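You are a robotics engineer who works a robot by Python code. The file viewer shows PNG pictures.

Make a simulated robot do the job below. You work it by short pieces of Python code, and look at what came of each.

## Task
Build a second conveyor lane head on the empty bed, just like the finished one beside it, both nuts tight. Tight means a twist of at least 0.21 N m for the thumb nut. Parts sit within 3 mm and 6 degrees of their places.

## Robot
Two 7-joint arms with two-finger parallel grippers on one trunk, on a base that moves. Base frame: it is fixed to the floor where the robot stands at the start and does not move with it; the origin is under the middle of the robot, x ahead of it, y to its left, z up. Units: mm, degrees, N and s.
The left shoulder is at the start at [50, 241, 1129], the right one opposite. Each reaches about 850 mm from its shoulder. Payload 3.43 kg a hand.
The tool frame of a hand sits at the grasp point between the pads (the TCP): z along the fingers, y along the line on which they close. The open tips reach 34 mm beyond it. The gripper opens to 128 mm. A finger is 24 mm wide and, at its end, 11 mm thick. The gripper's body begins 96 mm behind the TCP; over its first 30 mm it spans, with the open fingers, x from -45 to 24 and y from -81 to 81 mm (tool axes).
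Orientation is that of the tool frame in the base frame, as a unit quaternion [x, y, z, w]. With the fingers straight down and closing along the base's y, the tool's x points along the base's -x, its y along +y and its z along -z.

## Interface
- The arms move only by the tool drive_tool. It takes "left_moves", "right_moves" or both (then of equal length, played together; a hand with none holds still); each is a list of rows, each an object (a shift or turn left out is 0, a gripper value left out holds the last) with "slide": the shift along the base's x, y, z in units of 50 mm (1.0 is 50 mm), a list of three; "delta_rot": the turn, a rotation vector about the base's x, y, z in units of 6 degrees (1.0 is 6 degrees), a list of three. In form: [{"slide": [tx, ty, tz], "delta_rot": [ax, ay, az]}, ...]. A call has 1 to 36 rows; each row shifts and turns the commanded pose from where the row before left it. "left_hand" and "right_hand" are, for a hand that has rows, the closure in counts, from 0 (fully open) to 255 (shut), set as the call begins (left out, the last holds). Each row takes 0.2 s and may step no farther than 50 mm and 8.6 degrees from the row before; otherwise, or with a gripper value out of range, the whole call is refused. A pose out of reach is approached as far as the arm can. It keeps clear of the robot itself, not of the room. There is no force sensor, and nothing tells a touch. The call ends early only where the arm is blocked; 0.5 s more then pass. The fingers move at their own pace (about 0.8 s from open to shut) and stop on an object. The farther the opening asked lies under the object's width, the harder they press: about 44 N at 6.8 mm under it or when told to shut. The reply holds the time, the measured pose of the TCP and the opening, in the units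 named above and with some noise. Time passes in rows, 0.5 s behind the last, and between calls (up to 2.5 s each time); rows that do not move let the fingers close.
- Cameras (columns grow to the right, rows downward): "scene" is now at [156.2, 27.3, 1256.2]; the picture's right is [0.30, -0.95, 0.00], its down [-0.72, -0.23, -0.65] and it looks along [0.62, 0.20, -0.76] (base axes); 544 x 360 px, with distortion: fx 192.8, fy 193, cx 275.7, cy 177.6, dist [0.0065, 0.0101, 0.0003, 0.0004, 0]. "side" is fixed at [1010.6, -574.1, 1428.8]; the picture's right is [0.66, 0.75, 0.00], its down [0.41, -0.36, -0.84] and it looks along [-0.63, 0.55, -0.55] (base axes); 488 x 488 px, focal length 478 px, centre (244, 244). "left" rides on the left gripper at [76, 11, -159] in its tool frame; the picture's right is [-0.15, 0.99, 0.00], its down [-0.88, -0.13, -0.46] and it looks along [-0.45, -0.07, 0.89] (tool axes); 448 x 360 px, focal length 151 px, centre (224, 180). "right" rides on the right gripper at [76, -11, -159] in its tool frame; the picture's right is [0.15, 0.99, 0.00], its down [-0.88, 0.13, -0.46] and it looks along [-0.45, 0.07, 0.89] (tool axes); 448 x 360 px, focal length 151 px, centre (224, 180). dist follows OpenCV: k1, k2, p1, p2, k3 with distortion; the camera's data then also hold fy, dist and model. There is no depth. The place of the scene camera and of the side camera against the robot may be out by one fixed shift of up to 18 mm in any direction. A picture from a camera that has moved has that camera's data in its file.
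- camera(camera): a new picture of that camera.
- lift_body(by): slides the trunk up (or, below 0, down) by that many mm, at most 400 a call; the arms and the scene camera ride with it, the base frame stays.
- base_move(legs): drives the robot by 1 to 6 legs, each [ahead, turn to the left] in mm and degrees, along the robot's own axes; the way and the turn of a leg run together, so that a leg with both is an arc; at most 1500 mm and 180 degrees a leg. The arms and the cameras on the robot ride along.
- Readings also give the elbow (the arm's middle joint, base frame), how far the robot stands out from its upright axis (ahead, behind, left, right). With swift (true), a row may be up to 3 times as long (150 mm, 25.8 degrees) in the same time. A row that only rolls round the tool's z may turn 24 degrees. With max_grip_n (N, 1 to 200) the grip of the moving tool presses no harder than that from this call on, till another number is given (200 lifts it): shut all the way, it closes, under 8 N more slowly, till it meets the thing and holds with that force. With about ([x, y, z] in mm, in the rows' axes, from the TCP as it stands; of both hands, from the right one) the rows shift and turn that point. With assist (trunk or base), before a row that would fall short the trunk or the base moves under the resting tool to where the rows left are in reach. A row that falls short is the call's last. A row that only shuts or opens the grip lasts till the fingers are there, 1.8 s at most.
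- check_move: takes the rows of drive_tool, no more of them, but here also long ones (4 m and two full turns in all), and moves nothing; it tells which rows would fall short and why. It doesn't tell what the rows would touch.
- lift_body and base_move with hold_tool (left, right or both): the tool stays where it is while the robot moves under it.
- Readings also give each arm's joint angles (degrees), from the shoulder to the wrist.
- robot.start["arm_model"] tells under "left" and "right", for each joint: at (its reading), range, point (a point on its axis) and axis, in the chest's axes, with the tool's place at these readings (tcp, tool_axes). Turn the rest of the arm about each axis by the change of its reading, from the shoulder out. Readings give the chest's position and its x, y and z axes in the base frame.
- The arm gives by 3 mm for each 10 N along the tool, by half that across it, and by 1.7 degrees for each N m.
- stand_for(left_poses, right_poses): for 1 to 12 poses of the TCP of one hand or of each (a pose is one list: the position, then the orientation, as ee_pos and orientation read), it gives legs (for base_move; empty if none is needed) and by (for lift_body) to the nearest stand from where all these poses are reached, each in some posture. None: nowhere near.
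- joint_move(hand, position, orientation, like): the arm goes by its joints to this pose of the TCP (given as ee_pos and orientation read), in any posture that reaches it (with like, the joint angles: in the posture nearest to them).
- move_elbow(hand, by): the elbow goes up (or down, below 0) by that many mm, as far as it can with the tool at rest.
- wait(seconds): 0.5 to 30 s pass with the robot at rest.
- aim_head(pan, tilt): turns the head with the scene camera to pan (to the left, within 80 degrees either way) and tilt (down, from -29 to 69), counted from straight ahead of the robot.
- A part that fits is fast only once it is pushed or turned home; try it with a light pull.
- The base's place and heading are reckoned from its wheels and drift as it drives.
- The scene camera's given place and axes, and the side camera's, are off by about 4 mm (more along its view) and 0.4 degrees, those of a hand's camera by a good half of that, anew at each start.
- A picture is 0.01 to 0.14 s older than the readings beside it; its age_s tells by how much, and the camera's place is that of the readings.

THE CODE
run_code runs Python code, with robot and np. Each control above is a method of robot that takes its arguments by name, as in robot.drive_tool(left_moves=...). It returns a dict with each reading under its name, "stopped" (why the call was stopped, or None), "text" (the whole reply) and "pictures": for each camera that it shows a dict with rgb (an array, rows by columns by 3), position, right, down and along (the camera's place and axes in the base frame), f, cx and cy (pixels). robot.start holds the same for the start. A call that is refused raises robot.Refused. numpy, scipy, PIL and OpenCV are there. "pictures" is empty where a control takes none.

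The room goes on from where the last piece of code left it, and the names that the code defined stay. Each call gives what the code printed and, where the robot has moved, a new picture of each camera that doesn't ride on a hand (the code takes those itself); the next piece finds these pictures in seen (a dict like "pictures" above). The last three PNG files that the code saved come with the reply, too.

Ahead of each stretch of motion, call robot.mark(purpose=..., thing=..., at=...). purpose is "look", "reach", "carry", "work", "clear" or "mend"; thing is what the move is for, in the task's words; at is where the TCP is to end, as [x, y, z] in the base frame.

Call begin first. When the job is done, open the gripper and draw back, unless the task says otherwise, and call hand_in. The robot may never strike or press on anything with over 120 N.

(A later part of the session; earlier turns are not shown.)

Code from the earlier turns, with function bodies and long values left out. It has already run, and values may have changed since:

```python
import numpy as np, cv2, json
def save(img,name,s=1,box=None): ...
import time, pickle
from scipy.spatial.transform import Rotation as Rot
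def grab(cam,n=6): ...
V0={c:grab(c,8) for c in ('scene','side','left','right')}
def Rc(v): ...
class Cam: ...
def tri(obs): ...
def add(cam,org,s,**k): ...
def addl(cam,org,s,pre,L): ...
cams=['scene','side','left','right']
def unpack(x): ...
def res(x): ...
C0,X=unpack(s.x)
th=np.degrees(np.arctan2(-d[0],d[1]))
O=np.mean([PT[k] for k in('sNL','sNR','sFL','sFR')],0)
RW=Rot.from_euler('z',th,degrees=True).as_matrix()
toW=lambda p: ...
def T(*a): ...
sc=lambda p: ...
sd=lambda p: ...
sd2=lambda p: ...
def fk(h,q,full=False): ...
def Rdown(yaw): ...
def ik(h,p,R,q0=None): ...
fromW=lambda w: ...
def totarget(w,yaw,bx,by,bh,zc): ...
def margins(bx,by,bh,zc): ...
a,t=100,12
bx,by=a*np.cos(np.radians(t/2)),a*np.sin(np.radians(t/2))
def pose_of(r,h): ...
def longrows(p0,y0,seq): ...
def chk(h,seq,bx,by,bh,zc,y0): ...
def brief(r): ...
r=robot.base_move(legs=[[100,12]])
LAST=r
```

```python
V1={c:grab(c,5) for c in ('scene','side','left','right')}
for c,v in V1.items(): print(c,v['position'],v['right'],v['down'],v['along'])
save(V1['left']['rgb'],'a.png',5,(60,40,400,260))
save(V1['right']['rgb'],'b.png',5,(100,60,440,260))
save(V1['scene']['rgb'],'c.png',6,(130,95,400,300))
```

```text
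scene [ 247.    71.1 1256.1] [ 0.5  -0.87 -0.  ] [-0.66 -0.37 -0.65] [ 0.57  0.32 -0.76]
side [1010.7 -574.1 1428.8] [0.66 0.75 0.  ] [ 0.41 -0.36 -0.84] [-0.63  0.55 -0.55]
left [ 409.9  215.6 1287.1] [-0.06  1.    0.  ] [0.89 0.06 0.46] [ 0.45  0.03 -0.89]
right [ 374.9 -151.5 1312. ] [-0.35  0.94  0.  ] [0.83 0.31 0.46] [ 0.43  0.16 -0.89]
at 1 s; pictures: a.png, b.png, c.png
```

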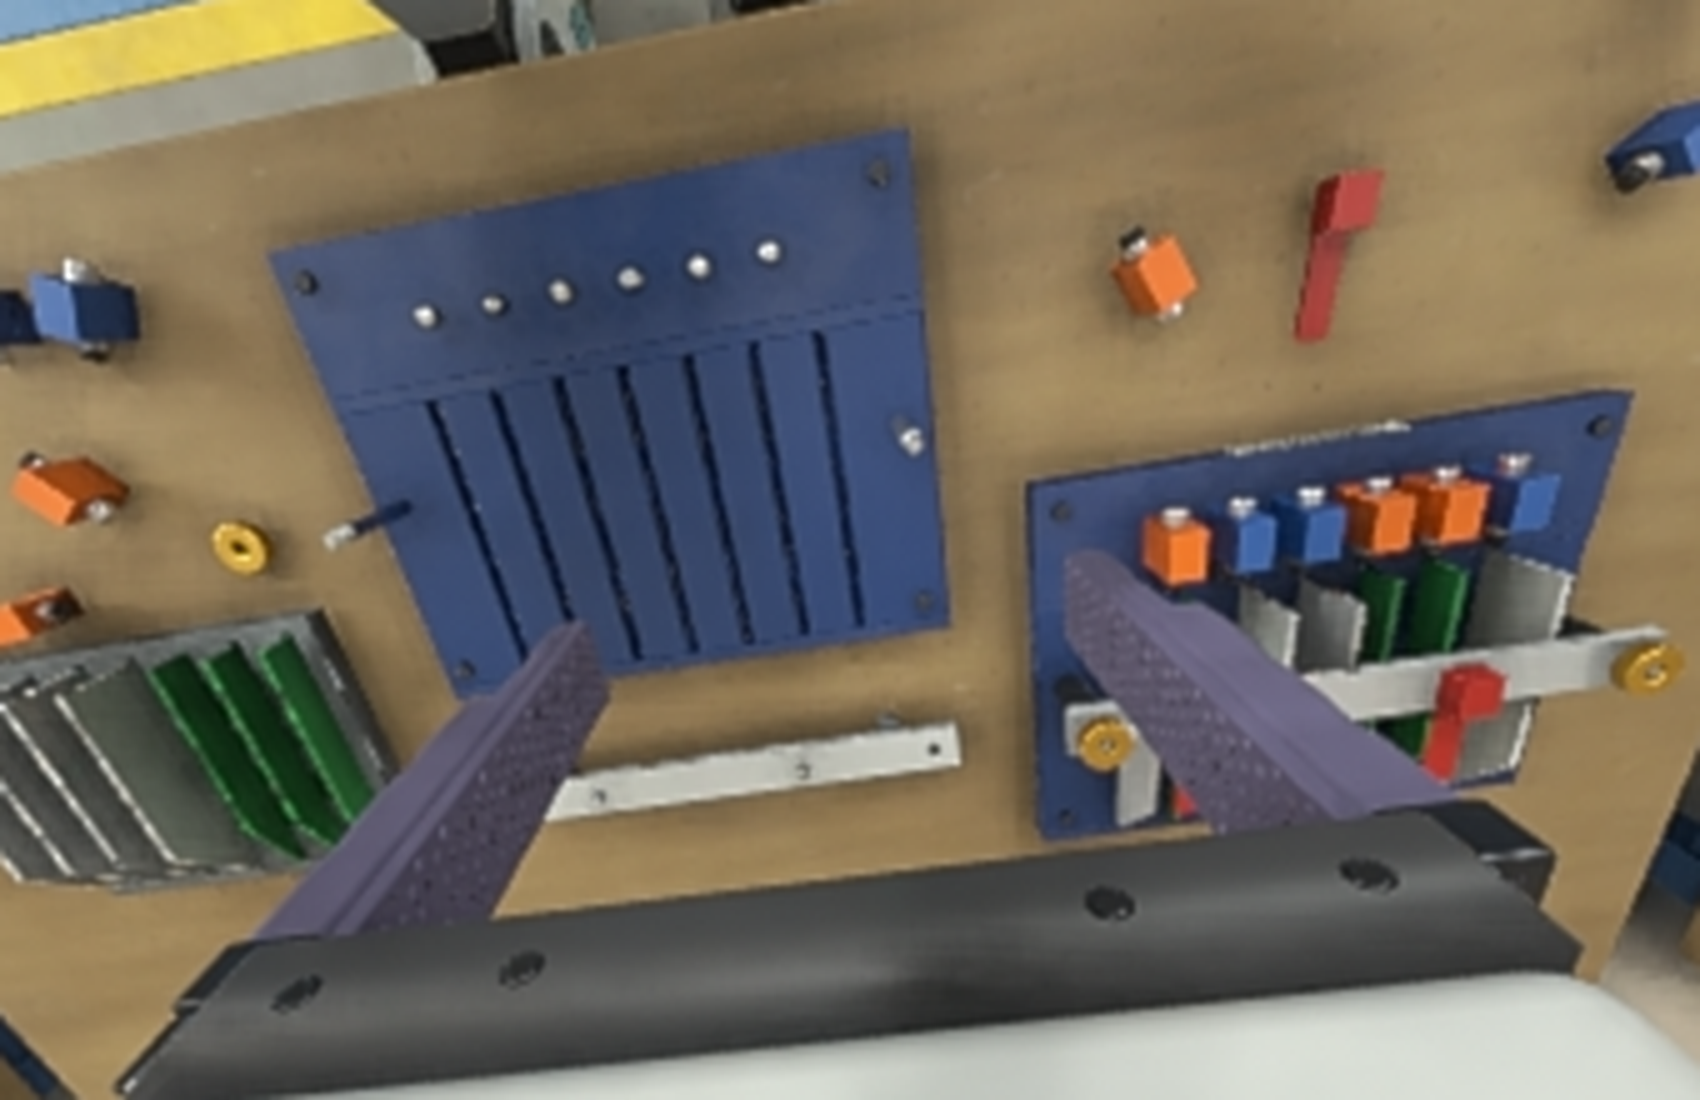

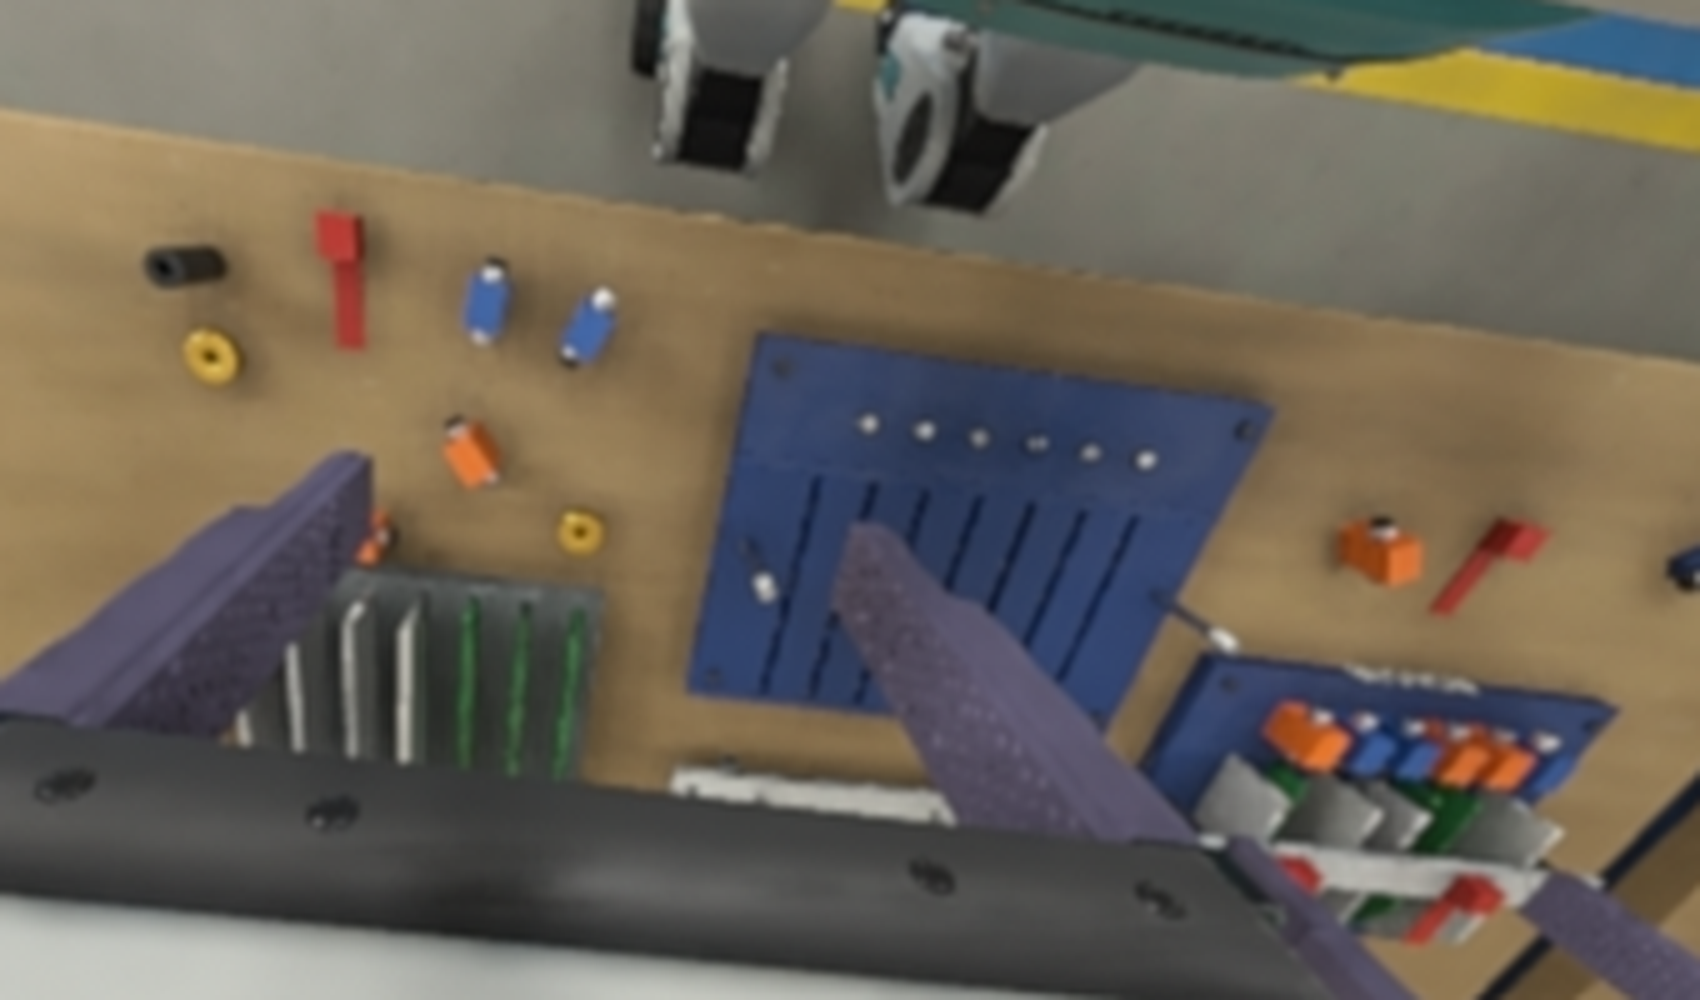

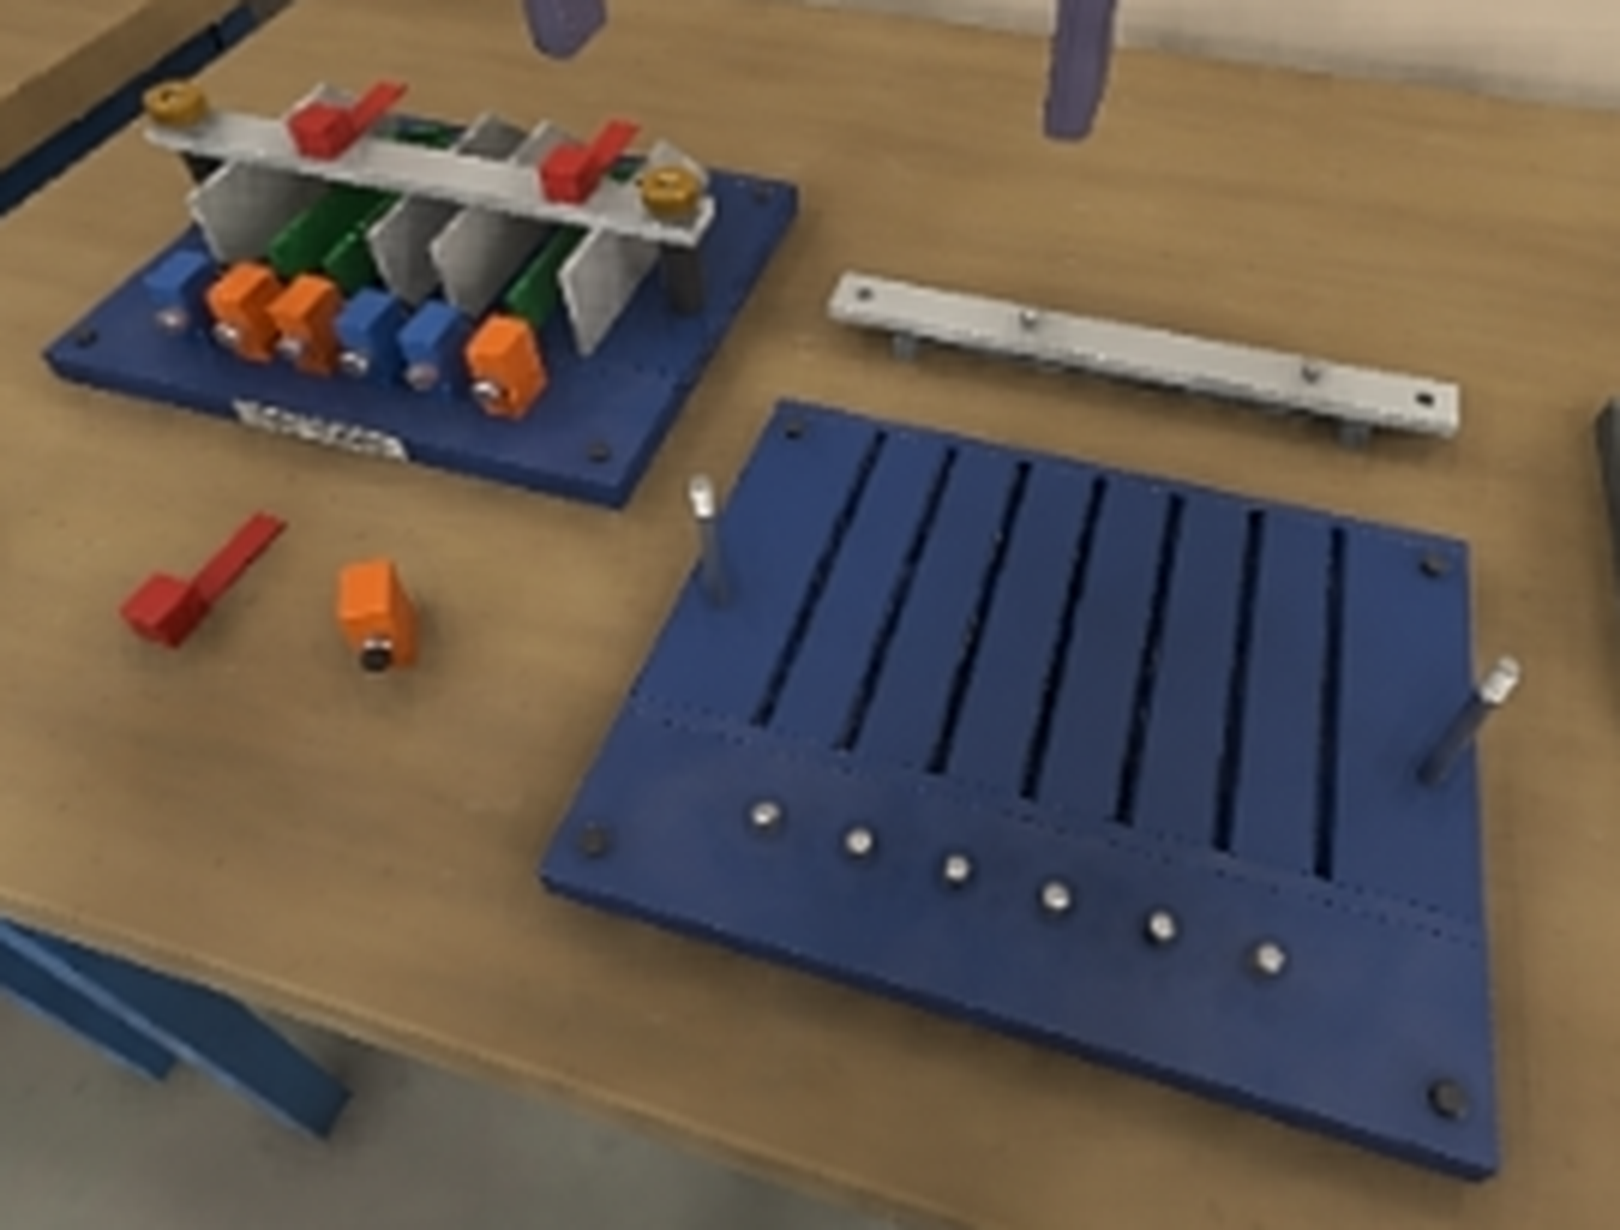

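```python
src=r'''
import numpy as np, cv2
from PIL import Image
from scipy.spatial.transform import Rotation as Rot
from scipy.ndimage import gaussian_filter
def T4(p=(0,0,0),R=None):
    T=np.eye(4); T[:3,3]=p
    if R is not None: T[:3,:3]=R
    return T
def Rz(a): return Rot.from_euler('z',a,degrees=True).as_matrix()
def D6(d): return T4(d[:3],Rot.from_rotvec(np.radians(d[3:6])).as_matrix())
def L6(T): return np.r_[T[:3,3],np.degrees(Rot.from_matrix(T[:3,:3]).as_rotvec())]
inv=np.linalg.inv
def ap(T,X): return np.asarray(X,float)@T[:3,:3].T+T[:3,3]
class Solid:
    def __init__(s,V,F,L,name): s.V=np.asarray(V,float); s.F=F; s.L=L; s.name=name
    def tf(s,T): return Solid(ap(T,s.V),s.F,s.L,s.name)
def loft(A,B,name,groups=None,one=False):
    n=len(A); V=np.r_[A,B]
    F=[list(range(n)),list(range(n,2*n))]+[[i,(i+1)%n,n+(i+1)%n,n+i] for i in range(n)]
    L=['b','t']+[str(i if groups is None else i*groups//n) for i in range(n)]
    return Solid(V,F,[name+('' if one else ':'+l) for l in L],name)
def box(x0,x1,y0,y1,z0,z1,name,one=False):
    q=[(x0,y0),(x1,y0),(x1,y1),(x0,y1)]
    return loft([(x,y,z0) for x,y in q],[(x,y,z1) for x,y in q],name,one=one)
def cyl(x,y,r,z0,z1,name,r1=None,n=16,groups=4,one=False):
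    a=np.arange(n)*2*np.pi/n; r1=r if r1 is None else r1
    return loft(np.c_[x+r*np.cos(a),y+r*np.sin(a),np.full(n,z0)],np.c_[x+r1*np.cos(a),y+r1*np.sin(a),np.full(n,z1)],name,groups,one)
def tfs(S,T): return [s.tf(T) for s in S]
class View:
    # pinhole picture; T = camera pose in the work frame
    def __init__(s,v):
        s.v=v; s.name=v['name']; s.f=v['f']; s.fy=v.get('fy',v['f']); s.cx=v['cx']; s.cy=v['cy']
        im=v['rgb'].astype(np.float32)
        if v.get('dist') is not None:
            K=np.array([[s.f,0,s.cx-.5],[0,s.fy,s.cy-.5],[0,0,1]])
            mx,my=cv2.initUndistortRectifyMap(K,np.array(v['dist']),None,K,im.shape[1::-1],cv2.CV_32FC1)
            im=cv2.remap(im,mx,my,cv2.INTER_CUBIC)
        s.im=im
        M=np.array([v['right'],v['down'],v['along']],float); U,_,Vt=np.linalg.svd(M)
        s.Tb=T4(v['position'],(U@Vt).T); s.T=None
    def proj(s,X,T=None):
        c=ap(inv(s.T if T is None else T),X); return np.stack([s.f*c[...,0]/c[...,2]+s.cx,s.fy*c[...,1]/c[...,2]+s.cy],-1)
    def ray(s,uv):
        uv=np.asarray(uv,float); d=np.stack([(uv[...,0]-s.cx)/s.f,(uv[...,1]-s.cy)/s.fy,np.ones(uv.shape[:-1])],-1)@s.T[:3,:3].T
        return d/np.linalg.norm(d,axis=-1,keepdims=True)
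    @property
    def p(s): return s.T[:3,3]
    def onz(s,uv,z):
        d=s.ray(uv); return s.p+d*((z-s.p[2])/d[...,2])[...,None]
PSF={'left':(0.5,0.),'right':(0.9,0.),'scene':(0.6,0.),'side':(0.5,0.)}
def render(vw,T,solids,roi,S,ids):
    x0,y0,x1,y1=roi; W,H=(x1-x0)*S,(y1-y0)*S
    lab=np.zeros((H,W),np.int32); zb=np.zeros((H,W),np.float32); Ti=inv(T)
    xs=(((np.arange(W)+.5)/S+x0-vw.cx)/vw.f).astype(np.float32); ys=(((np.arange(H)+.5)/S+y0-vw.cy)/vw.fy).astype(np.float32)
    for so in solids:
        c=ap(Ti,so.V)
        if c[:,2].min()<5: continue
        px=np.c_[(vw.f*c[:,0]/c[:,2]+vw.cx-x0)*S-.5,(vw.fy*c[:,1]/c[:,2]+vw.cy-y0)*S-.5]
        if px[:,0].max()<0 or px[:,0].min()>W or px[:,1].max()<0 or px[:,1].min()>H: continue
        cen=c.mean(0)
        for F,l in zip(so.F,so.L):
            q=c[F]; a=q[1]-q[0]; b=q[-1]-q[0]
            n=np.array([a[1]*b[2]-a[2]*b[1],a[2]*b[0]-a[0]*b[2],a[0]*b[1]-a[1]*b[0]])
            if n@(q[0]-cen)<0: n=-n
            d=n@q[0]
            if d>=-1e-9: continue
            p=px[F]; a0=max(int(p[:,0].min())-1,0); a1=min(int(p[:,0].max())+2,W); b0=max(int(p[:,1].min())-1,0); b1=min(int(p[:,1].max())+2,H)
            if a1<=a0 or b1<=b0: continue
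            X=np.arange(a0,a1,dtype=np.float32)[None]; Y=np.arange(b0,b1,dtype=np.float32)[:,None]
            pn=np.roll(p,-1,0); sg=np.sign((p[:,0]*pn[:,1]-pn[:,0]*p[:,1]).sum())
            iz=np.float32(n[0]/d)*xs[None,a0:a1]+(np.float32(n[1]/d)*ys[b0:b1,None]+np.float32(n[2]/d))
            m=iz>zb[b0:b1,a0:a1]
            for (ax,ay),(bx,by) in zip(p,pn):
                m&=np.float32(sg*(bx-ax))*(Y-np.float32(ay))>=np.float32(sg*(by-ay))*(X-np.float32(ax))
            zb[b0:b1,a0:a1][m]=iz[m]; lab[b0:b1,a0:a1][m]=ids.setdefault(l,len(ids))
    return lab
def cover(lab,S,K,psf):
    H,W=lab.shape[0]//S,lab.shape[1]//S
    pi=(np.arange(H*S)//S)[:,None]*W+(np.arange(W*S)//S)[None]
    lab=np.where(lab>=K,0,lab)
    c=np.bincount((pi*K+lab).ravel(),minlength=H*W*K).reshape(H,W,K).astype(np.float32)/S**2
    def bl(c,s): return np.concatenate([cv2.GaussianBlur(np.ascontiguousarray(c[...,i:i+128]),(0,0),s).reshape(H,W,-1) for i in range(0,K,128)],2)
    b=bl(c,psf[0])
    if psf[1]: b=b+psf[1]*(b-bl(b,1.0))
    return b,c
def match(name,pre): return any(name.startswith(p) for p in pre)
def getroi(vw,T,solids,targets,m=5):
    X=np.concatenate([s.V for s in solids if match(s.name,targets)]); X=X[ap(inv(T),X)[:,2]>5]
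    if not len(X): return None
    p=vw.proj(X,T); H,W=vw.im.shape[:2]
    r=(max(int(p[:,0].min())-m,0),max(int(p[:,1].min())-m,0),min(int(p[:,0].max())+m+1,W),min(int(p[:,1].max())+m+1,H))
    return r if r[2]-r[0]>6 and r[3]-r[1]>6 else None
def normal_eq(vw,build,x,steps,targets,ignore=('x',),S=4,extra=0.,tile=9,dep=None,psf=None):
    T,so=build(x); roi=getroi(vw,T,so,targets); n=len(x)
    if roi is None: return np.zeros((n,n)),np.zeros(n),0,0
    psf=psf or PSF[vw.name]
    ids={'bg':0}; lab=render(vw,T,so,roi,S,ids); K=len(ids)
    im=vw.im[roi[1]:roi[3],roi[0]:roi[2]]
    if extra: im=cv2.GaussianBlur(im,(0,0),extra); psf=(np.hypot(psf[0],extra),0)
    B,c=cover(lab,S,K,psf); nm=list(ids)
    tg=[i for i,l in enumerate(nm) if match(l,targets)]; ig=[i for i,l in enumerate(nm) if match(l,ignore)]
    if not tg: return np.zeros((n,n)),np.zeros(n),0,0
    e=np.zeros(im.shape[:2],np.uint8)
    ct=c[...,tg]; e[((ct>0.02)&(ct<0.98)).any(2)]=1
    k=2*int(round(2+extra))+1; mask=cv2.dilate(e,cv2.getStructuringElement(cv2.MORPH_ELLIPSE,(k,k)))>0
    if ig: mask&=cv2.dilate((c[...,ig].sum(2)>0.01).astype(np.uint8),np.ones((5,5),np.uint8))==0
    if mask.sum()<10: return np.zeros((n,n)),np.zeros(n),0,0
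    yy,xx=np.nonzero(mask); A=B[mask].astype(float); I=im[mask].astype(float)
    Cg=np.linalg.solve(A.T@A+0.02*np.eye(K),A.T@I+0.02*I.mean(0))
    tid=(yy//tile)*1000+xx//tile; tiles=[np.nonzero(tid==t)[0] for t in np.unique(tid)]
    lam=0.15; w=np.ones(len(I))
    for it in range(2):
        r=np.zeros_like(I); Cs=[]; Ps=[]
        for ix in tiles:
            a=A[ix]; act=np.abs(a).max(0)>0.01; aa=a[:,act]; aw=aa*w[ix,None]
            P=np.linalg.solve(aw.T@aa+lam*np.eye(act.sum()),aw.T); C=Cg.copy(); C[act]+=P@(I[ix]-a@Cg)
            r[ix]=I[ix]-a@C; Cs.append(C); Ps.append(aa@P)
        e2=(r**2).mean(1); sg2=max(np.median(e2)*2,4.); w=1/(1+e2/(3*sg2))
    J=np.zeros((len(I),3,n))
    for j in (range(n) if dep is None else dep):
        d=np.zeros(n); d[j]=steps[j]
        Bp=cover(render(vw,*build(x+d),roi,S,dict(ids)),S,K,psf)[0][mask]; Bm=cover(render(vw,*build(x-d),roi,S,dict(ids)),S,K,psf)[0][mask]
        dB=(Bp-Bm)/(2*steps[j])
        for ix,C,P in zip(tiles,Cs,Ps):
            g=dB[ix]@C; J[ix,:,j]=g-P@g
    Jf=J.reshape(-1,n); wf=np.repeat(w,3)/(sg2*12)
    return Jf.T@(Jf*wf[:,None]),Jf.T@(wf*r.ravel()),np.sqrt(np.mean(e2*w)),len(I)
def fit(items,x0,steps,sig,iters=(1.5,0.8,0,0),prior=None,verbose=True,**kw):
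    # items: (view, build(x)->(T,solids), targets[, dep])
    x=np.array(x0,float); xp=x.copy() if prior is None else np.array(prior,float); Pm=np.diag(1/np.array(sig,float)**2)
    for ex in iters:
        H=Pm.copy(); g=Pm@(xp-x); info=[]
        for it in items:
            h,gg,e,m=normal_eq(it[0],it[1],x,np.array(steps)*(1+ex),it[2],extra=ex,dep=it[3] if len(it)>3 else None,**kw); H+=h; g+=gg; info.append((round(float(e),1),m))
        dx=np.linalg.solve(H,g); x=x+dx
    cov=np.linalg.inv(H)
    if verbose: print(' fit',np.round(x,2),'sd',np.round(np.sqrt(np.diag(cov)),2),'last',np.round(np.abs(dx).max(),2),info)
    return x,cov
def overlay(vw,solids,roi=None,s=6,T=None,targets=None,m=12,side=False):
    T=vw.T if T is None else T
    if roi is None: roi=getroi(vw,T,solids,targets or ('',),m)
    ids={'bg':0}; lab=render(vw,T,solids,roi,s,ids)
    im=np.array(Image.fromarray(vw.im.clip(0,255).astype(np.uint8)).crop(roi).resize(lab.shape[::-1],Image.LANCZOS)); raw=im.copy()
    e=(lab!=np.roll(lab,1,0))|(lab!=np.roll(lab,1,1)); im[e]=(0,255,255)
    return np.hstack([raw,im]) if side else im
def sheet(ims,name,width=1700):
    rows=[];cur=[];w=0
    for i in ims:
        if cur and w+i.shape[1]>width: rows.append(cur);cur=[];w=0
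        cur.append(i);w+=i.shape[1]+4
    rows.append(cur); W=max(sum(i.shape[1]+4 for i in r) for r in rows); H=sum(max(i.shape[0] for i in r)+4 for r in rows)
    o=np.zeros((H,W,3),np.uint8);y=0
    for r in rows:
        x=0
        for i in r: o[y:y+i.shape[0],x:x+i.shape[1]]=i;x+=i.shape[1]+4
        y+=max(i.shape[0] for i in r)+4
    Image.fromarray(o).save(name)
'''
open('vis.txt','w').write(src); exec(src)
G=dict(zb=861.5,zt=847.5,u0=-120.2,u1=125.5,hw=155.8,su=106.,sv=141.2,sr=5.,sh=2.5,pu=-82.,pitch=34.3,pr=4.,ph=10.,s0=-44.8,s1=117.2,sw=5.,qu=4.6,qv=137.2,qr=3.5,qh=76.,qt=60.)
def bed(G=G,n='bed',posts=True):
    g=G; z=g['zb']; S=[box(g['u0'],g['u1'],-g['hw'],g['hw'],g['zt'],z,n)]
    for i in range(7):
        v=(3-i)*g['pitch']; S.append(box(g['s0'],g['s1'],v-g['sw']/2,v+g['sw']/2,z-1,z+.02,n+'slot',one=True))
    for a in(-1,1):
        for b in(-1,1): S.append(cyl(a*g['su'],b*g['sv'],g['sr'],z,z+g['sh'],n+'screw',n=10,one=True))
    for i in range(6):
        v=(2.5-i)*g['pitch']; S+=[cyl(g['pu'],v,g['pr'],z,z+g['ph']-2.5,n+'peg',n=10,one=True),cyl(g['pu'],v,g['pr'],z+g['ph']-2.5,z+g['ph'],n+'pegtip',r1=g['pr']-2.5,n=10,one=True)]
    if posts:
      for b in(-1,1):
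        S+=[cyl(g['qu'],b*g['qv'],g['qr'],z,z+g['qt'],n+'post',n=10,one=True),cyl(g['qu'],b*g['qv'],g['qr'],z+g['qt'],z+g['qh']-3,n+'postthr',n=10,one=True),cyl(g['qu'],b*g['qv'],g['qr'],z+g['qh']-3,z+g['qh'],n+'postthr',r1=1.2,n=10,one=True)]
    return S
TBW0=T4(O,RW)
VW={}
for c in cams:
    VW[c+'0']=View(V0[c]); VW[c+'0'].T=inv(TBW0)@T4(C0[c].p,C0[c].R.T)
for c in ('scene','left','right'):
    VW[c+'1']=View(V1[c]); VW[c+'1'].T=inv(TBW0)@VW[c+'1'].Tb@inv(VW[c+'0'].Tb)@TBW0@VW[c+'0'].T
t0=time.time()
sheet([overlay(VW[k],bed(),s=5) for k in ('side0','left1','right1','scene1')],'a.png',1900); print(time.time()-t0)
import os; print(os.cpu_count())
```

```text
1.8336889743804932
2
at 1 s; pictures: a.png
```

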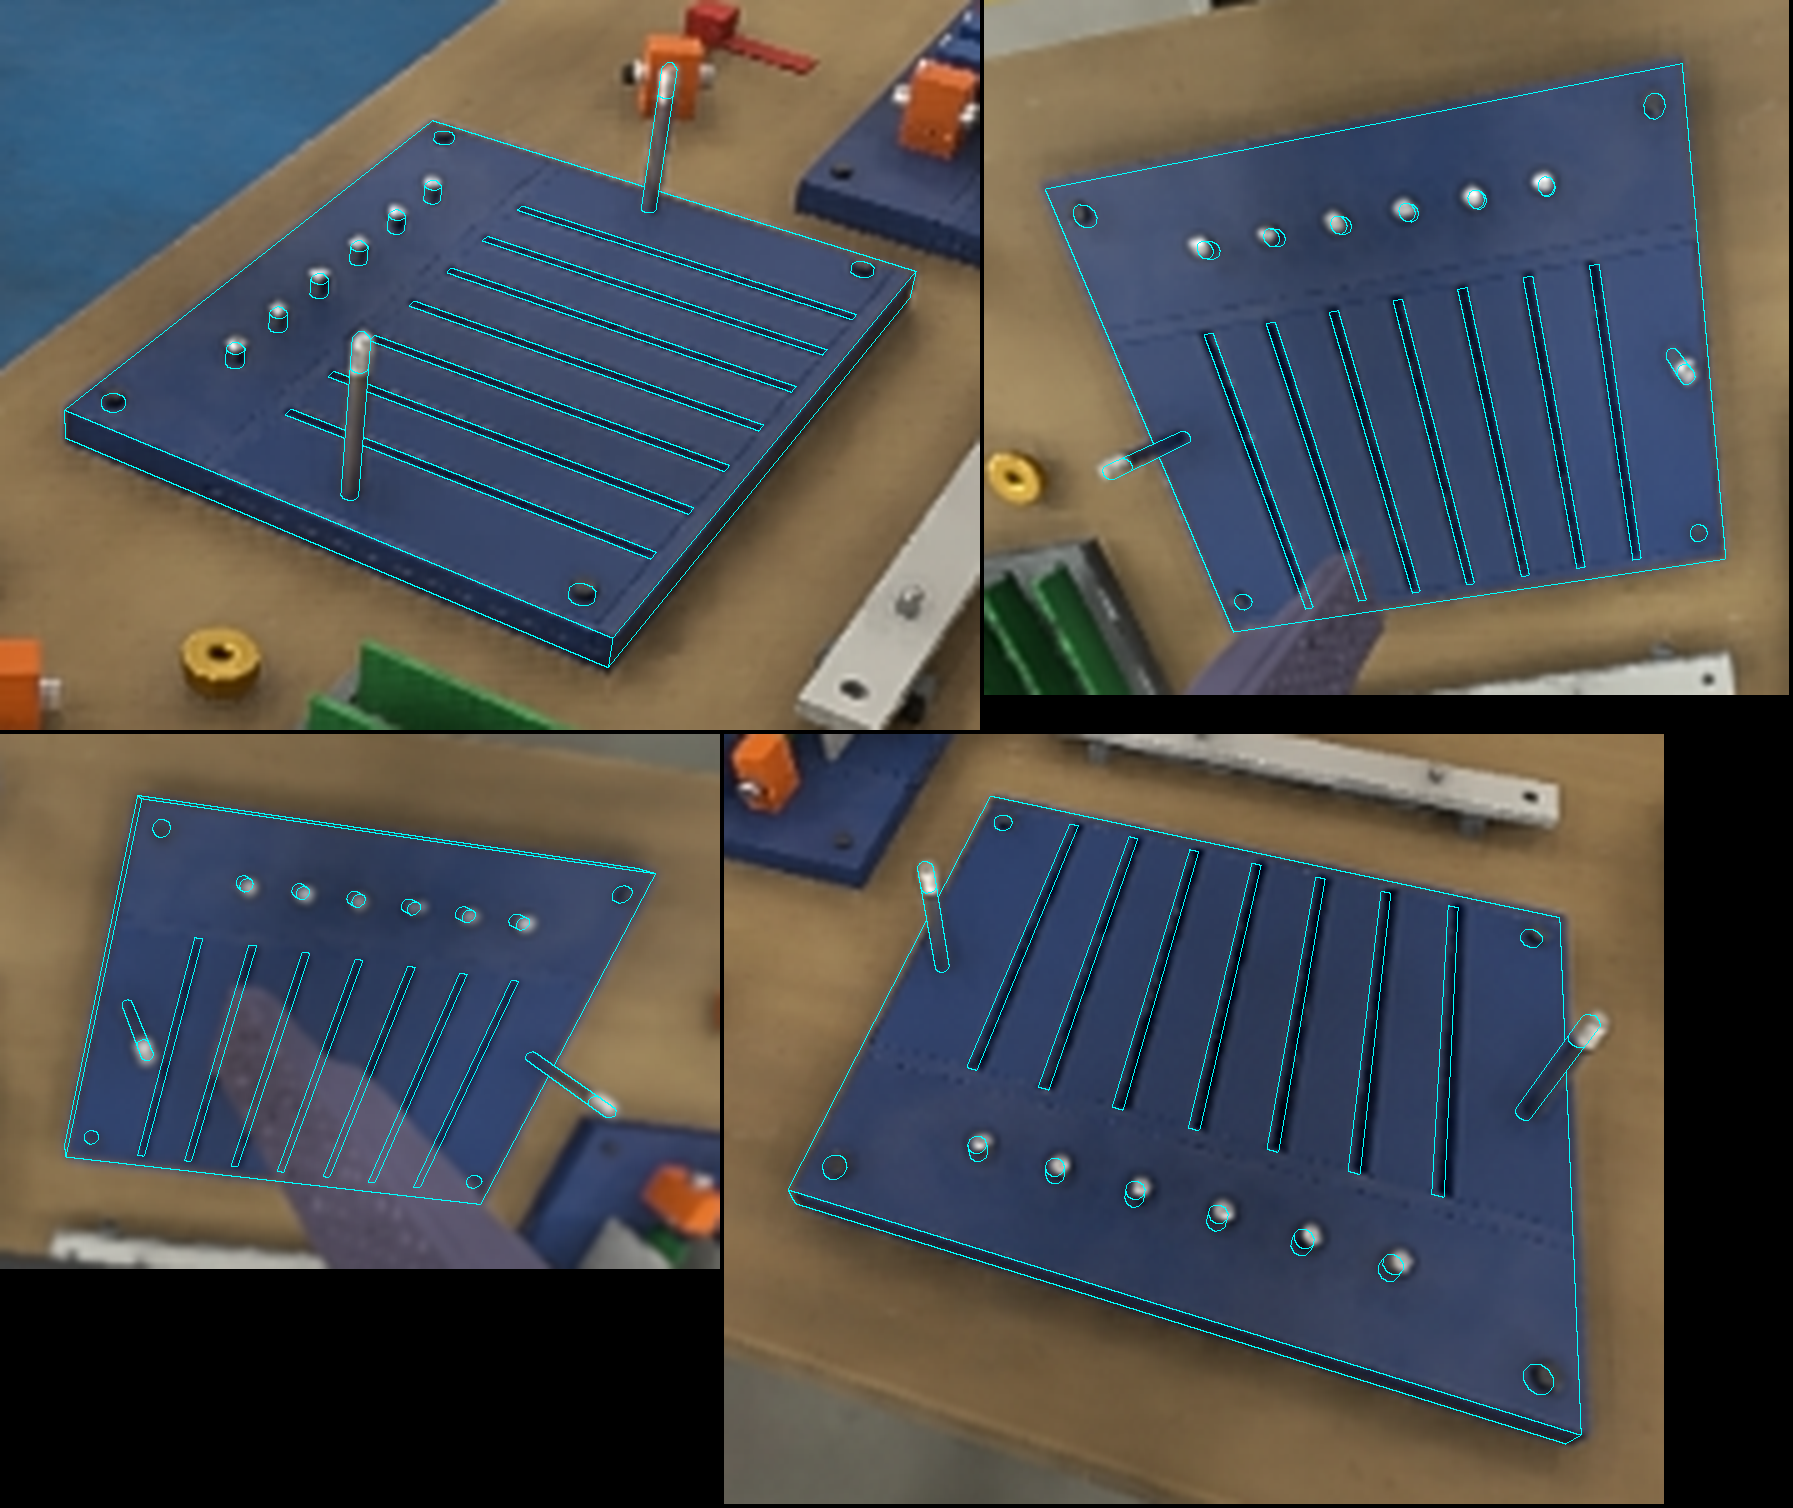

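```python
def camnom(h):
    s=1 if h=='left' else -1
    a=np.radians(8.39); e=np.arcsin(0.4563)
    rt=np.array([-s*np.sin(a),np.cos(a),0]); al=np.array([-np.cos(a)*np.sin(e),-s*np.sin(a)*np.sin(e),np.cos(e)]); dn=np.cross(al,rt)
    return T4([75.8,s*11.2,-159],np.c_[rt,dn,al])
TC={h:camnom(h) for h in('left','right')}
for h in TC:
    for V,r in((V0,robot.start),(V1,LAST)):
        print(h,L6(inv(T4(*pose_of(r,h)))@View(V[h]).Tb@inv(TC[h])))
FG=dict(t0=11.,t1=11.,zs=-4.,t2=16.,t3=18.,hw=12.,zt=34.)
def fingers(w,g=FG,n='fin',yc=0):
    S=[]
    for s in(-1,1):
        q=lambda t,z:[(-g['hw'],yc+s*w/2,z),(g['hw'],yc+s*w/2,z),(g['hw'],yc+s*(w/2+t),z),(-g['hw'],yc+s*(w/2+t),z)]
        S+=[loft(q(g['t0'],g['zt']),q(g['t1'],g['zs']),n+'%d'%s),loft(q(g['t2'],g['zs']),q(g['t3'],-96),n+'u%d'%s)]
    return S
def body(): return [box(-45,24,-81,81,-126,-96,'xbody',one=True)]
ims=[]
for h in TC:
    v=VW[h+'1']; ims.append(overlay(v,fingers(128)+body(),roi=(90,130,400,270),s=5,T=TC[h]))
sheet(ims,'a.png')
v=VW['side0']; Tt=lambda h:inv(TBW0)@VW[h+'0'].Tb@inv(TC[h])
sheet([overlay(v,tfs(fingers(128)+body(),Tt('right')),roi=(65,40,200,170),s=6,side=True),overlay(v,tfs(fingers(128)+body(),Tt('left')),roi=(275,35,380,155),s=7,side=True)],'b.png')
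```

```text
left [-0.38 -0.25 -0.01  0.23 -0.1   0.06]
left [ 1.25 -0.6  -1.03 -0.02  0.05 -0.03]
right [-0.01 -0.15  0.1   0.02 -0.12 -0.  ]
right [ 0.7   1.3  -0.12 -0.03  0.18 -0.09]
at 1 s; pictures: a.png, b.png
```

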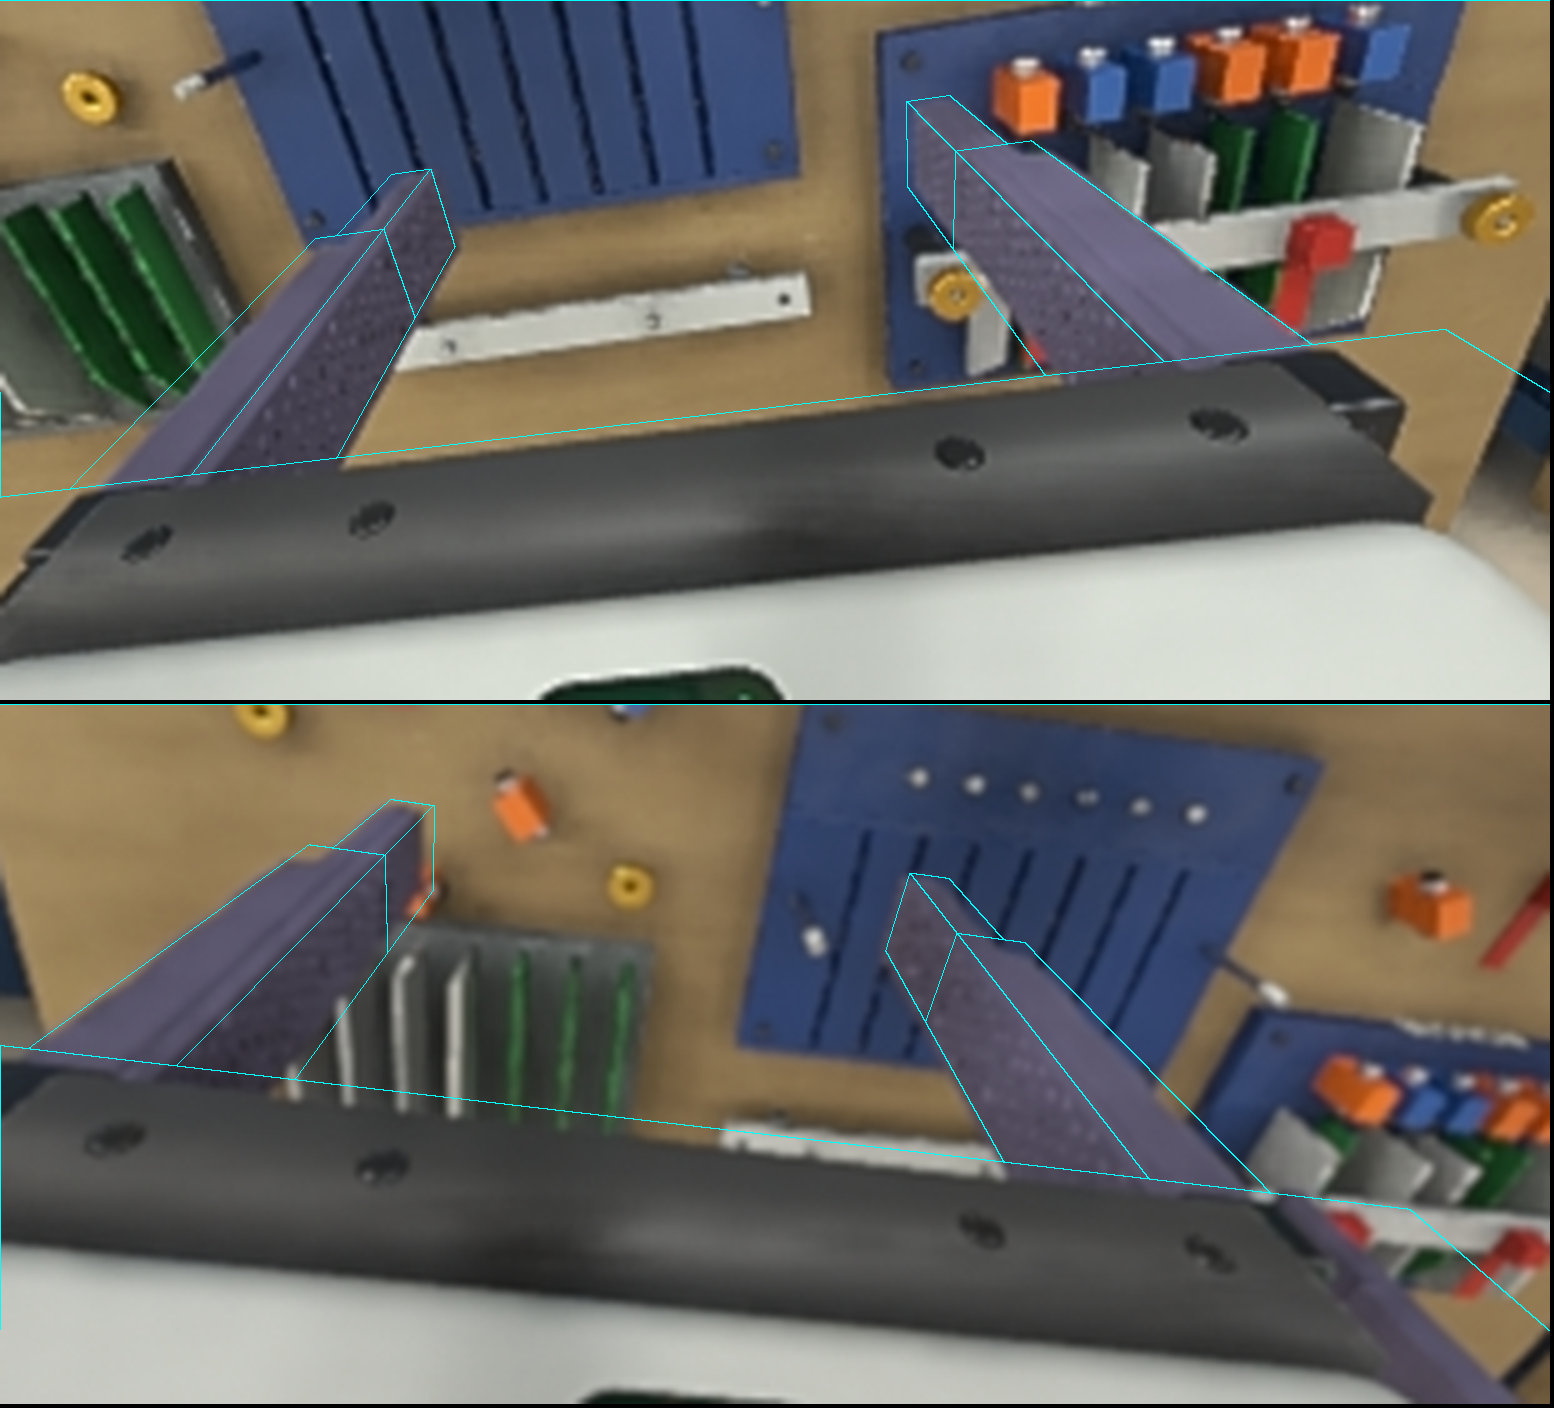

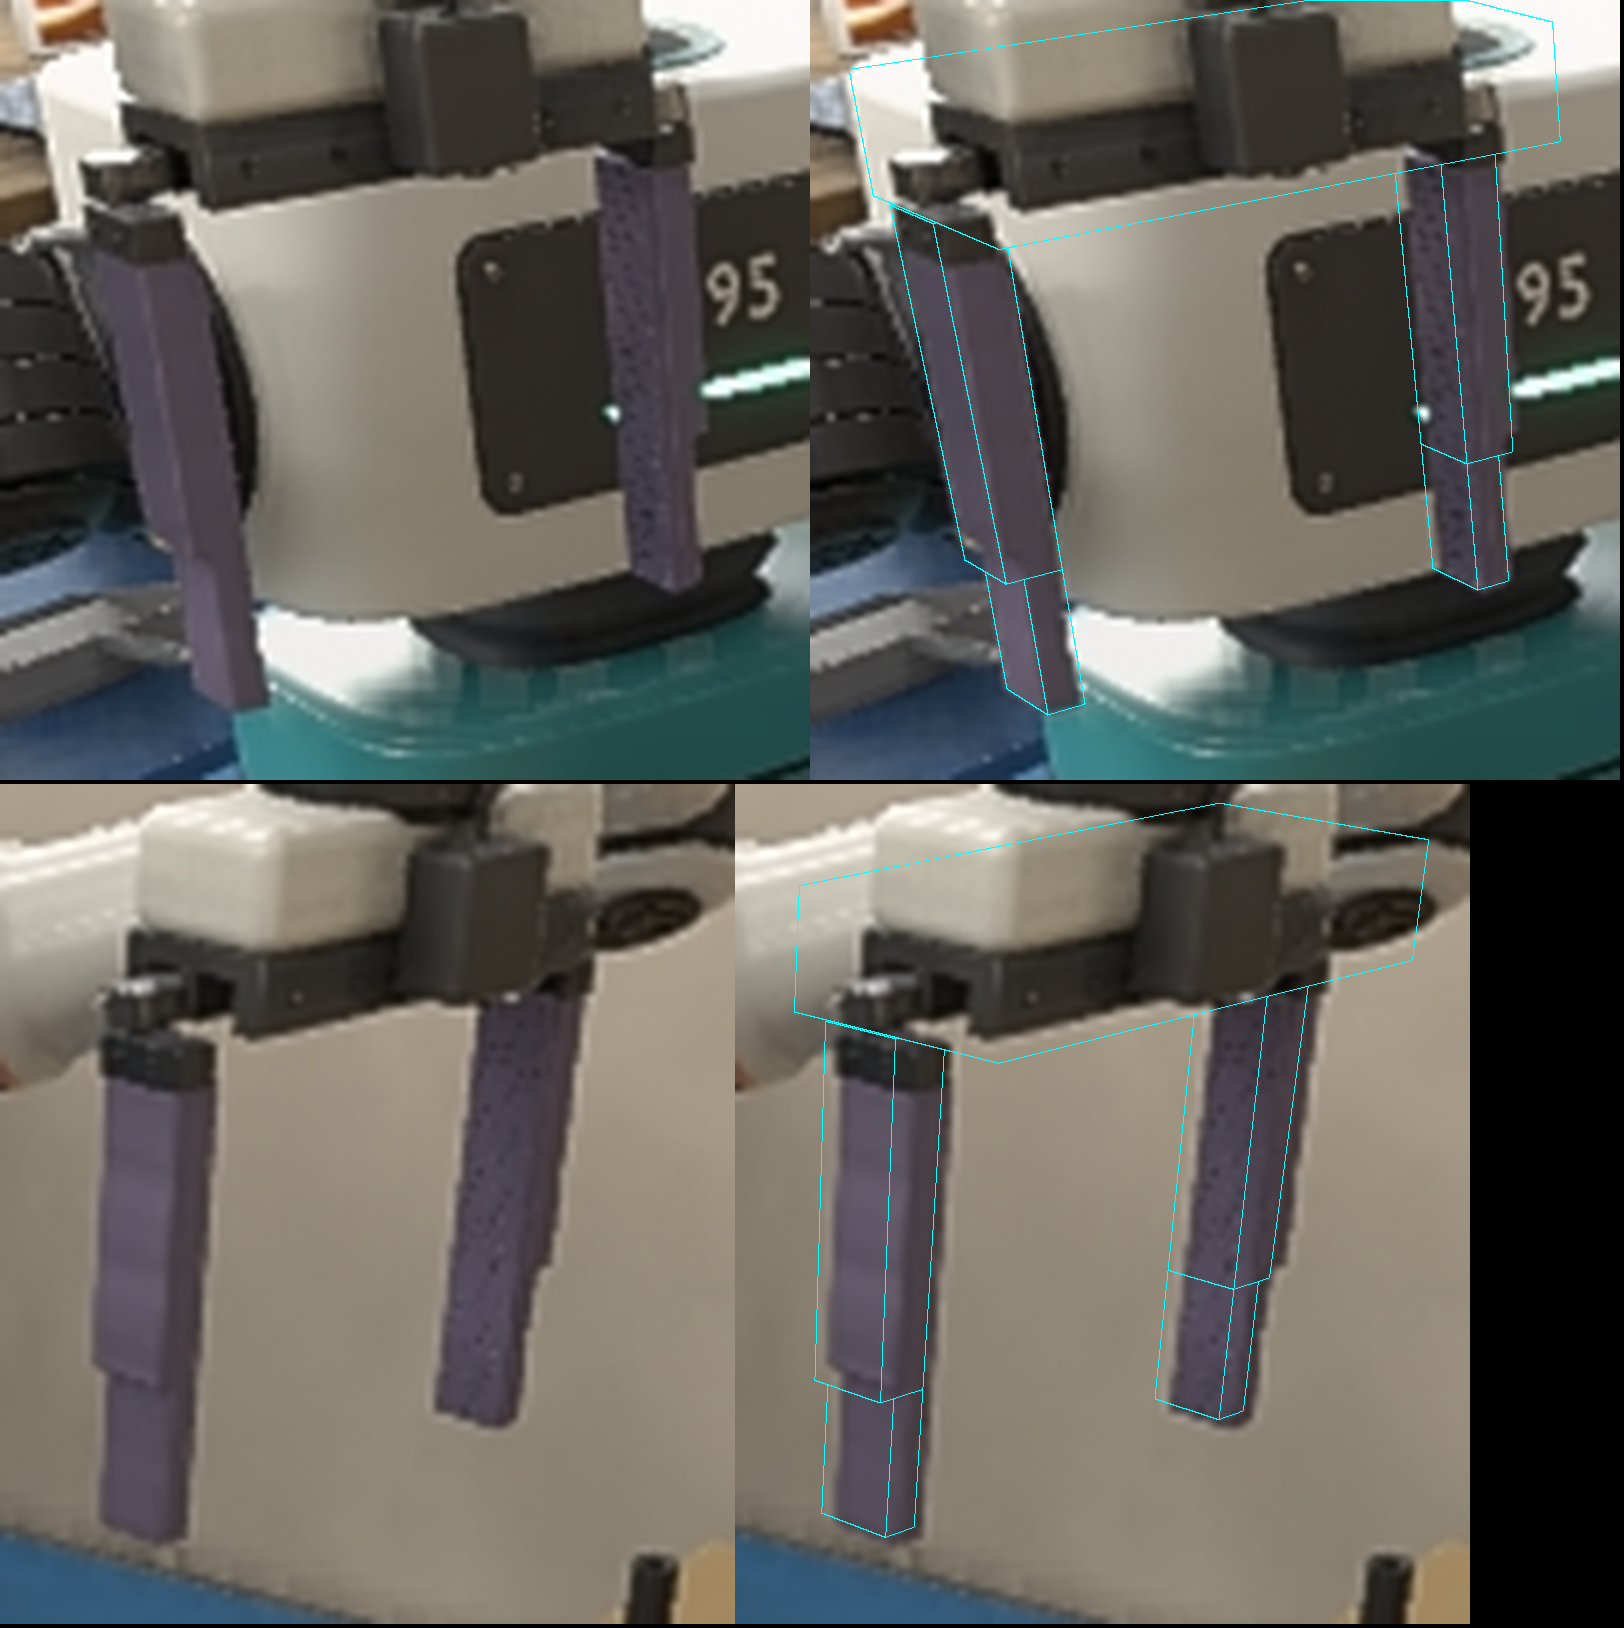

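```python
FG.update(zs=-9.,t2=16.,t3=15.)
def selfocc(vw,T,w=128.):
    if vw.name in('left','right'): 
        g=dict(FG); g.update(t0=12,t1=12,t2=17.5,t3=17.5,hw=13,zt=35)
        return tfs(fingers(getattr(vw,'w',w)-2,g,n='xfin')+body(),T@inv(TC[vw.name]))
    return []
def fitview(vw,scene,targets,iters=(1.2,0.6,0,0),verbose=True,S=4):
    T0=vw.T.copy(); cen=np.concatenate([s.V for s in scene if match(s.name,targets)]).mean(0); A=T4(cen)
    def build(x):
        T=A@D6(x)@inv(A)@T0; return T,scene+selfocc(vw,T)
    x,cov=fit([(vw,build,targets)],np.zeros(6),[.5,.5,1.,.3,.3,.2],[10,10,10,2,2,2],iters=iters,verbose=verbose,S=S)
    vw.T=build(x)[0]; vw.cov=cov; vw.A=A
    return x
t0=time.time()
for k,vw in VW.items(): print(k,end=''); fitview(vw,bed(),('bed',),iters=(0.8,0,0))
print(time.time()-t0)
for k in ('side0','left1','right1','scene1'):
    vw=VW[k]; out=[]
    for ps in [(0.3,0),(0.45,0),(0.6,0),(0.75,0),(0.9,0),(1.05,0),(0.45,0.5),(0.6,0.5),(0.6,1.0),(0.75,1.0),(0.9,0.5)]:
        e=normal_eq(vw,lambda x:(vw.T,bed()+selfocc(vw,vw.T)),np.zeros(1),[1],('bed',),dep=[],psf=ps)[2]; out.append((ps,round(float(e),2)))
    print(k,out)
```

```text
scene0 fit [ 1.33  0.89 -0.65  0.2   0.08 -0.  ] sd [0.1  0.04 0.13 0.04 0.05 0.02] last 0.12 [(3.5, 5147)]
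side0 fit [-1.61  3.22 -2.29  0.2  -0.15 -0.06] sd [0.08 0.18 0.13 0.02 0.03 0.02] last 0.47 [(4.6, 7203)]
left0 fit [ 0.25  0.8  -0.92  0.06  0.13 -0.07] sd [0.06 0.05 0.16 0.07 0.07 0.02] last 0.05 [(3.6, 4648)]
right0 fit [ 1.18  1.36 -2.45  0.36  0.   -0.12] sd [0.26 0.26 0.42 0.1  0.15 0.09] last 0.46 [(2.6, 2097)]
scene1 fit [ 0.48  2.25 -1.24  0.41  0.21  0.04] sd [0.06 0.04 0.11 0.04 0.05 0.02] last 0.15 [(3.4, 6622)]
left1 fit [ 1.41  0.35 -1.8  -0.15 -0.03 -0.03] sd [0.05 0.04 0.16 0.06 0.07 0.02] last 0.26 [(3.7, 5527)]
right1 fit [ 0.06 -0.69 -1.13  0.12 -0.06 -0.24] sd [0.11 0.14 0.3  0.07 0.1  0.04] last 0.22 [(2.6, 3360)]
18.376058101654053
side0 [((0.3, 0), 4.63), ((0.45, 0), 4.58), ((0.6, 0), 4.93), ((0.75, 0), 5.43), ((0.9, 0), 5.92), ((1.05, 0), 6.37), ((0.45, 0.5), 4.71), ((0.6, 0.5), 4.74), ((0.6, 1.0), 4.78), ((0.75, 1.0), 5.06), ((0.9, 0.5), 5.61)]
left1 [((0.3, 0), 4.42), ((0.45, 0), 3.86), ((0.6, 0), 3.37), ((0.75, 0), 3.45), ((0.9, 0), 3.85), ((1.05, 0), 4.29), ((0.45, 0.5), 4.58), ((0.6, 0.5), 3.6), ((0.6, 1.0), 3.97), ((0.75, 1.0), 3.38), ((0.9, 0.5), 3.57)]
right1 [((0.3, 0), 3.77), ((0.45, 0), 3.3), ((0.6, 0), 2.73), ((0.75, 0), 2.53), ((0.9, 0), 2.56), ((1.05, 0), 2.72), ((0.45, 0.5), 3.93), ((0.6, 0.5), 3.11), ((0.6, 1.0), 3.47), ((0.75, 1.0), 2.88), ((0.9, 0.5), 2.55)]
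scene1 [((0.3, 0), 4.38), ((0.45, 0), 3.86), ((0.6, 0), 3.36), ((0.75, 0), 3.32), ((0.9, 0), 3.56), ((1.05, 0), 3.9), ((0.45, 0.5), 4.57), ((0.6, 0.5), 3.68), ((0.6, 1.0), 4.11), ((0.75, 1.0), 3.48), ((0.9, 0.5), 3.37)]
at 1 s; pictures: none, as the robot has not moved
```

```python
PSF.update(left=(0.65,0.),right=(0.8,0.),scene=(0.68,0.),side=(0.42,0.))
def jointbed(keys,gk,extra_scene=lambda k:[],iters=(0.5,0,0),posts=True):
    n=len(gk); A=T4([0,0,G['zb']]); T0={k:VW[k].T.copy() for k in keys}; items=[]
    for i,k in enumerate(keys):
        def build(x,i=i,k=k):
            g=dict(G); g.update({a:G[a]+x[j] for j,a in enumerate(gk)})
            T=A@D6(x[n+6*i:n+6*i+6])@inv(A)@T0[k]; return T,bed(g)+extra_scene(k)+selfocc(VW[k],T)
        items.append((VW[k],build,('bed',),list(range(n))+list(range(n+6*i,n+6*i+6))))
    x,cov=fit(items,np.zeros(n+6*len(keys)),[.5]*n+[.5,.5,1.,.3,.3,.2]*len(keys),[2]*n+[10,10,10,2,2,2]*len(keys),iters=iters,verbose=False)
    for it,k in zip(items,keys): VW[k].T=it[1](x)[0]
    for j,a in enumerate(gk): G[a]+=x[j]
    print({a:(round(G[a],2),round(float(np.sqrt(cov[j,j])),2)) for j,a in enumerate(gk)})
t0=time.time()
jointbed(['scene0','side0','left0','scene1','left1','right1'],['zt','u0','u1','hw','su','sv','sr','sh','pu','pr','ph','s0','s1','sw','qu','qv','qr','qh','qt'])
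print(time.time()-t0)
for k,vw in VW.items(): print(k,'W in base',L6(vw.Tb@inv(vw.T)@T4([0,0,G['zb']])))
```

```text
{'zt': (np.float64(845.33), 0.09), 'u0': (np.float64(-121.13), 0.16), 'u1': (np.float64(124.99), 0.16), 'hw': (np.float64(156.14), 0.05), 'su': (np.float64(105.59), 0.16), 'sv': (np.float64(141.03), 0.16), 'sr': (np.float64(5.94), 0.15), 'sh': (np.float64(2.15), 0.36), 'pu': (np.float64(-82.13), 0.16), 'pr': (np.float64(3.8), 0.04), 'ph': (np.float64(11.35), 0.08), 's0': (np.float64(-45.17), 0.19), 's1': (np.float64(116.95), 0.22), 'sw': (np.float64(4.6), 0.05), 'qu': (np.float64(4.71), 0.17), 'qv': (np.float64(137.82), 0.07), 'qr': (np.float64(3.52), 0.06), 'qh': (np.float64(75.09), 0.15), 'qt': (np.float64(59.01), 0.19)}
63.28060030937195
scene0 W in base [483.49 129.94 866.87  -0.27   0.39  13.  ]
side0 W in base [486.67 133.34 867.66  -0.11  -0.15  12.8 ]
left0 W in base [486.52 125.08 862.09   0.14  -0.48  12.94]
right0 W in base [485.97 121.9  863.54  -0.43  -0.05  12.83]
scene1 W in base [483.86 127.89 868.2   -0.51   0.15  12.93]
left1 W in base [485.   125.2  862.99   0.23   0.08  12.84]
right1 W in base [486.98 125.1  861.76  -0.35  -0.1   12.98]
at 1 s; pictures: none, as the robot has not moved
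```

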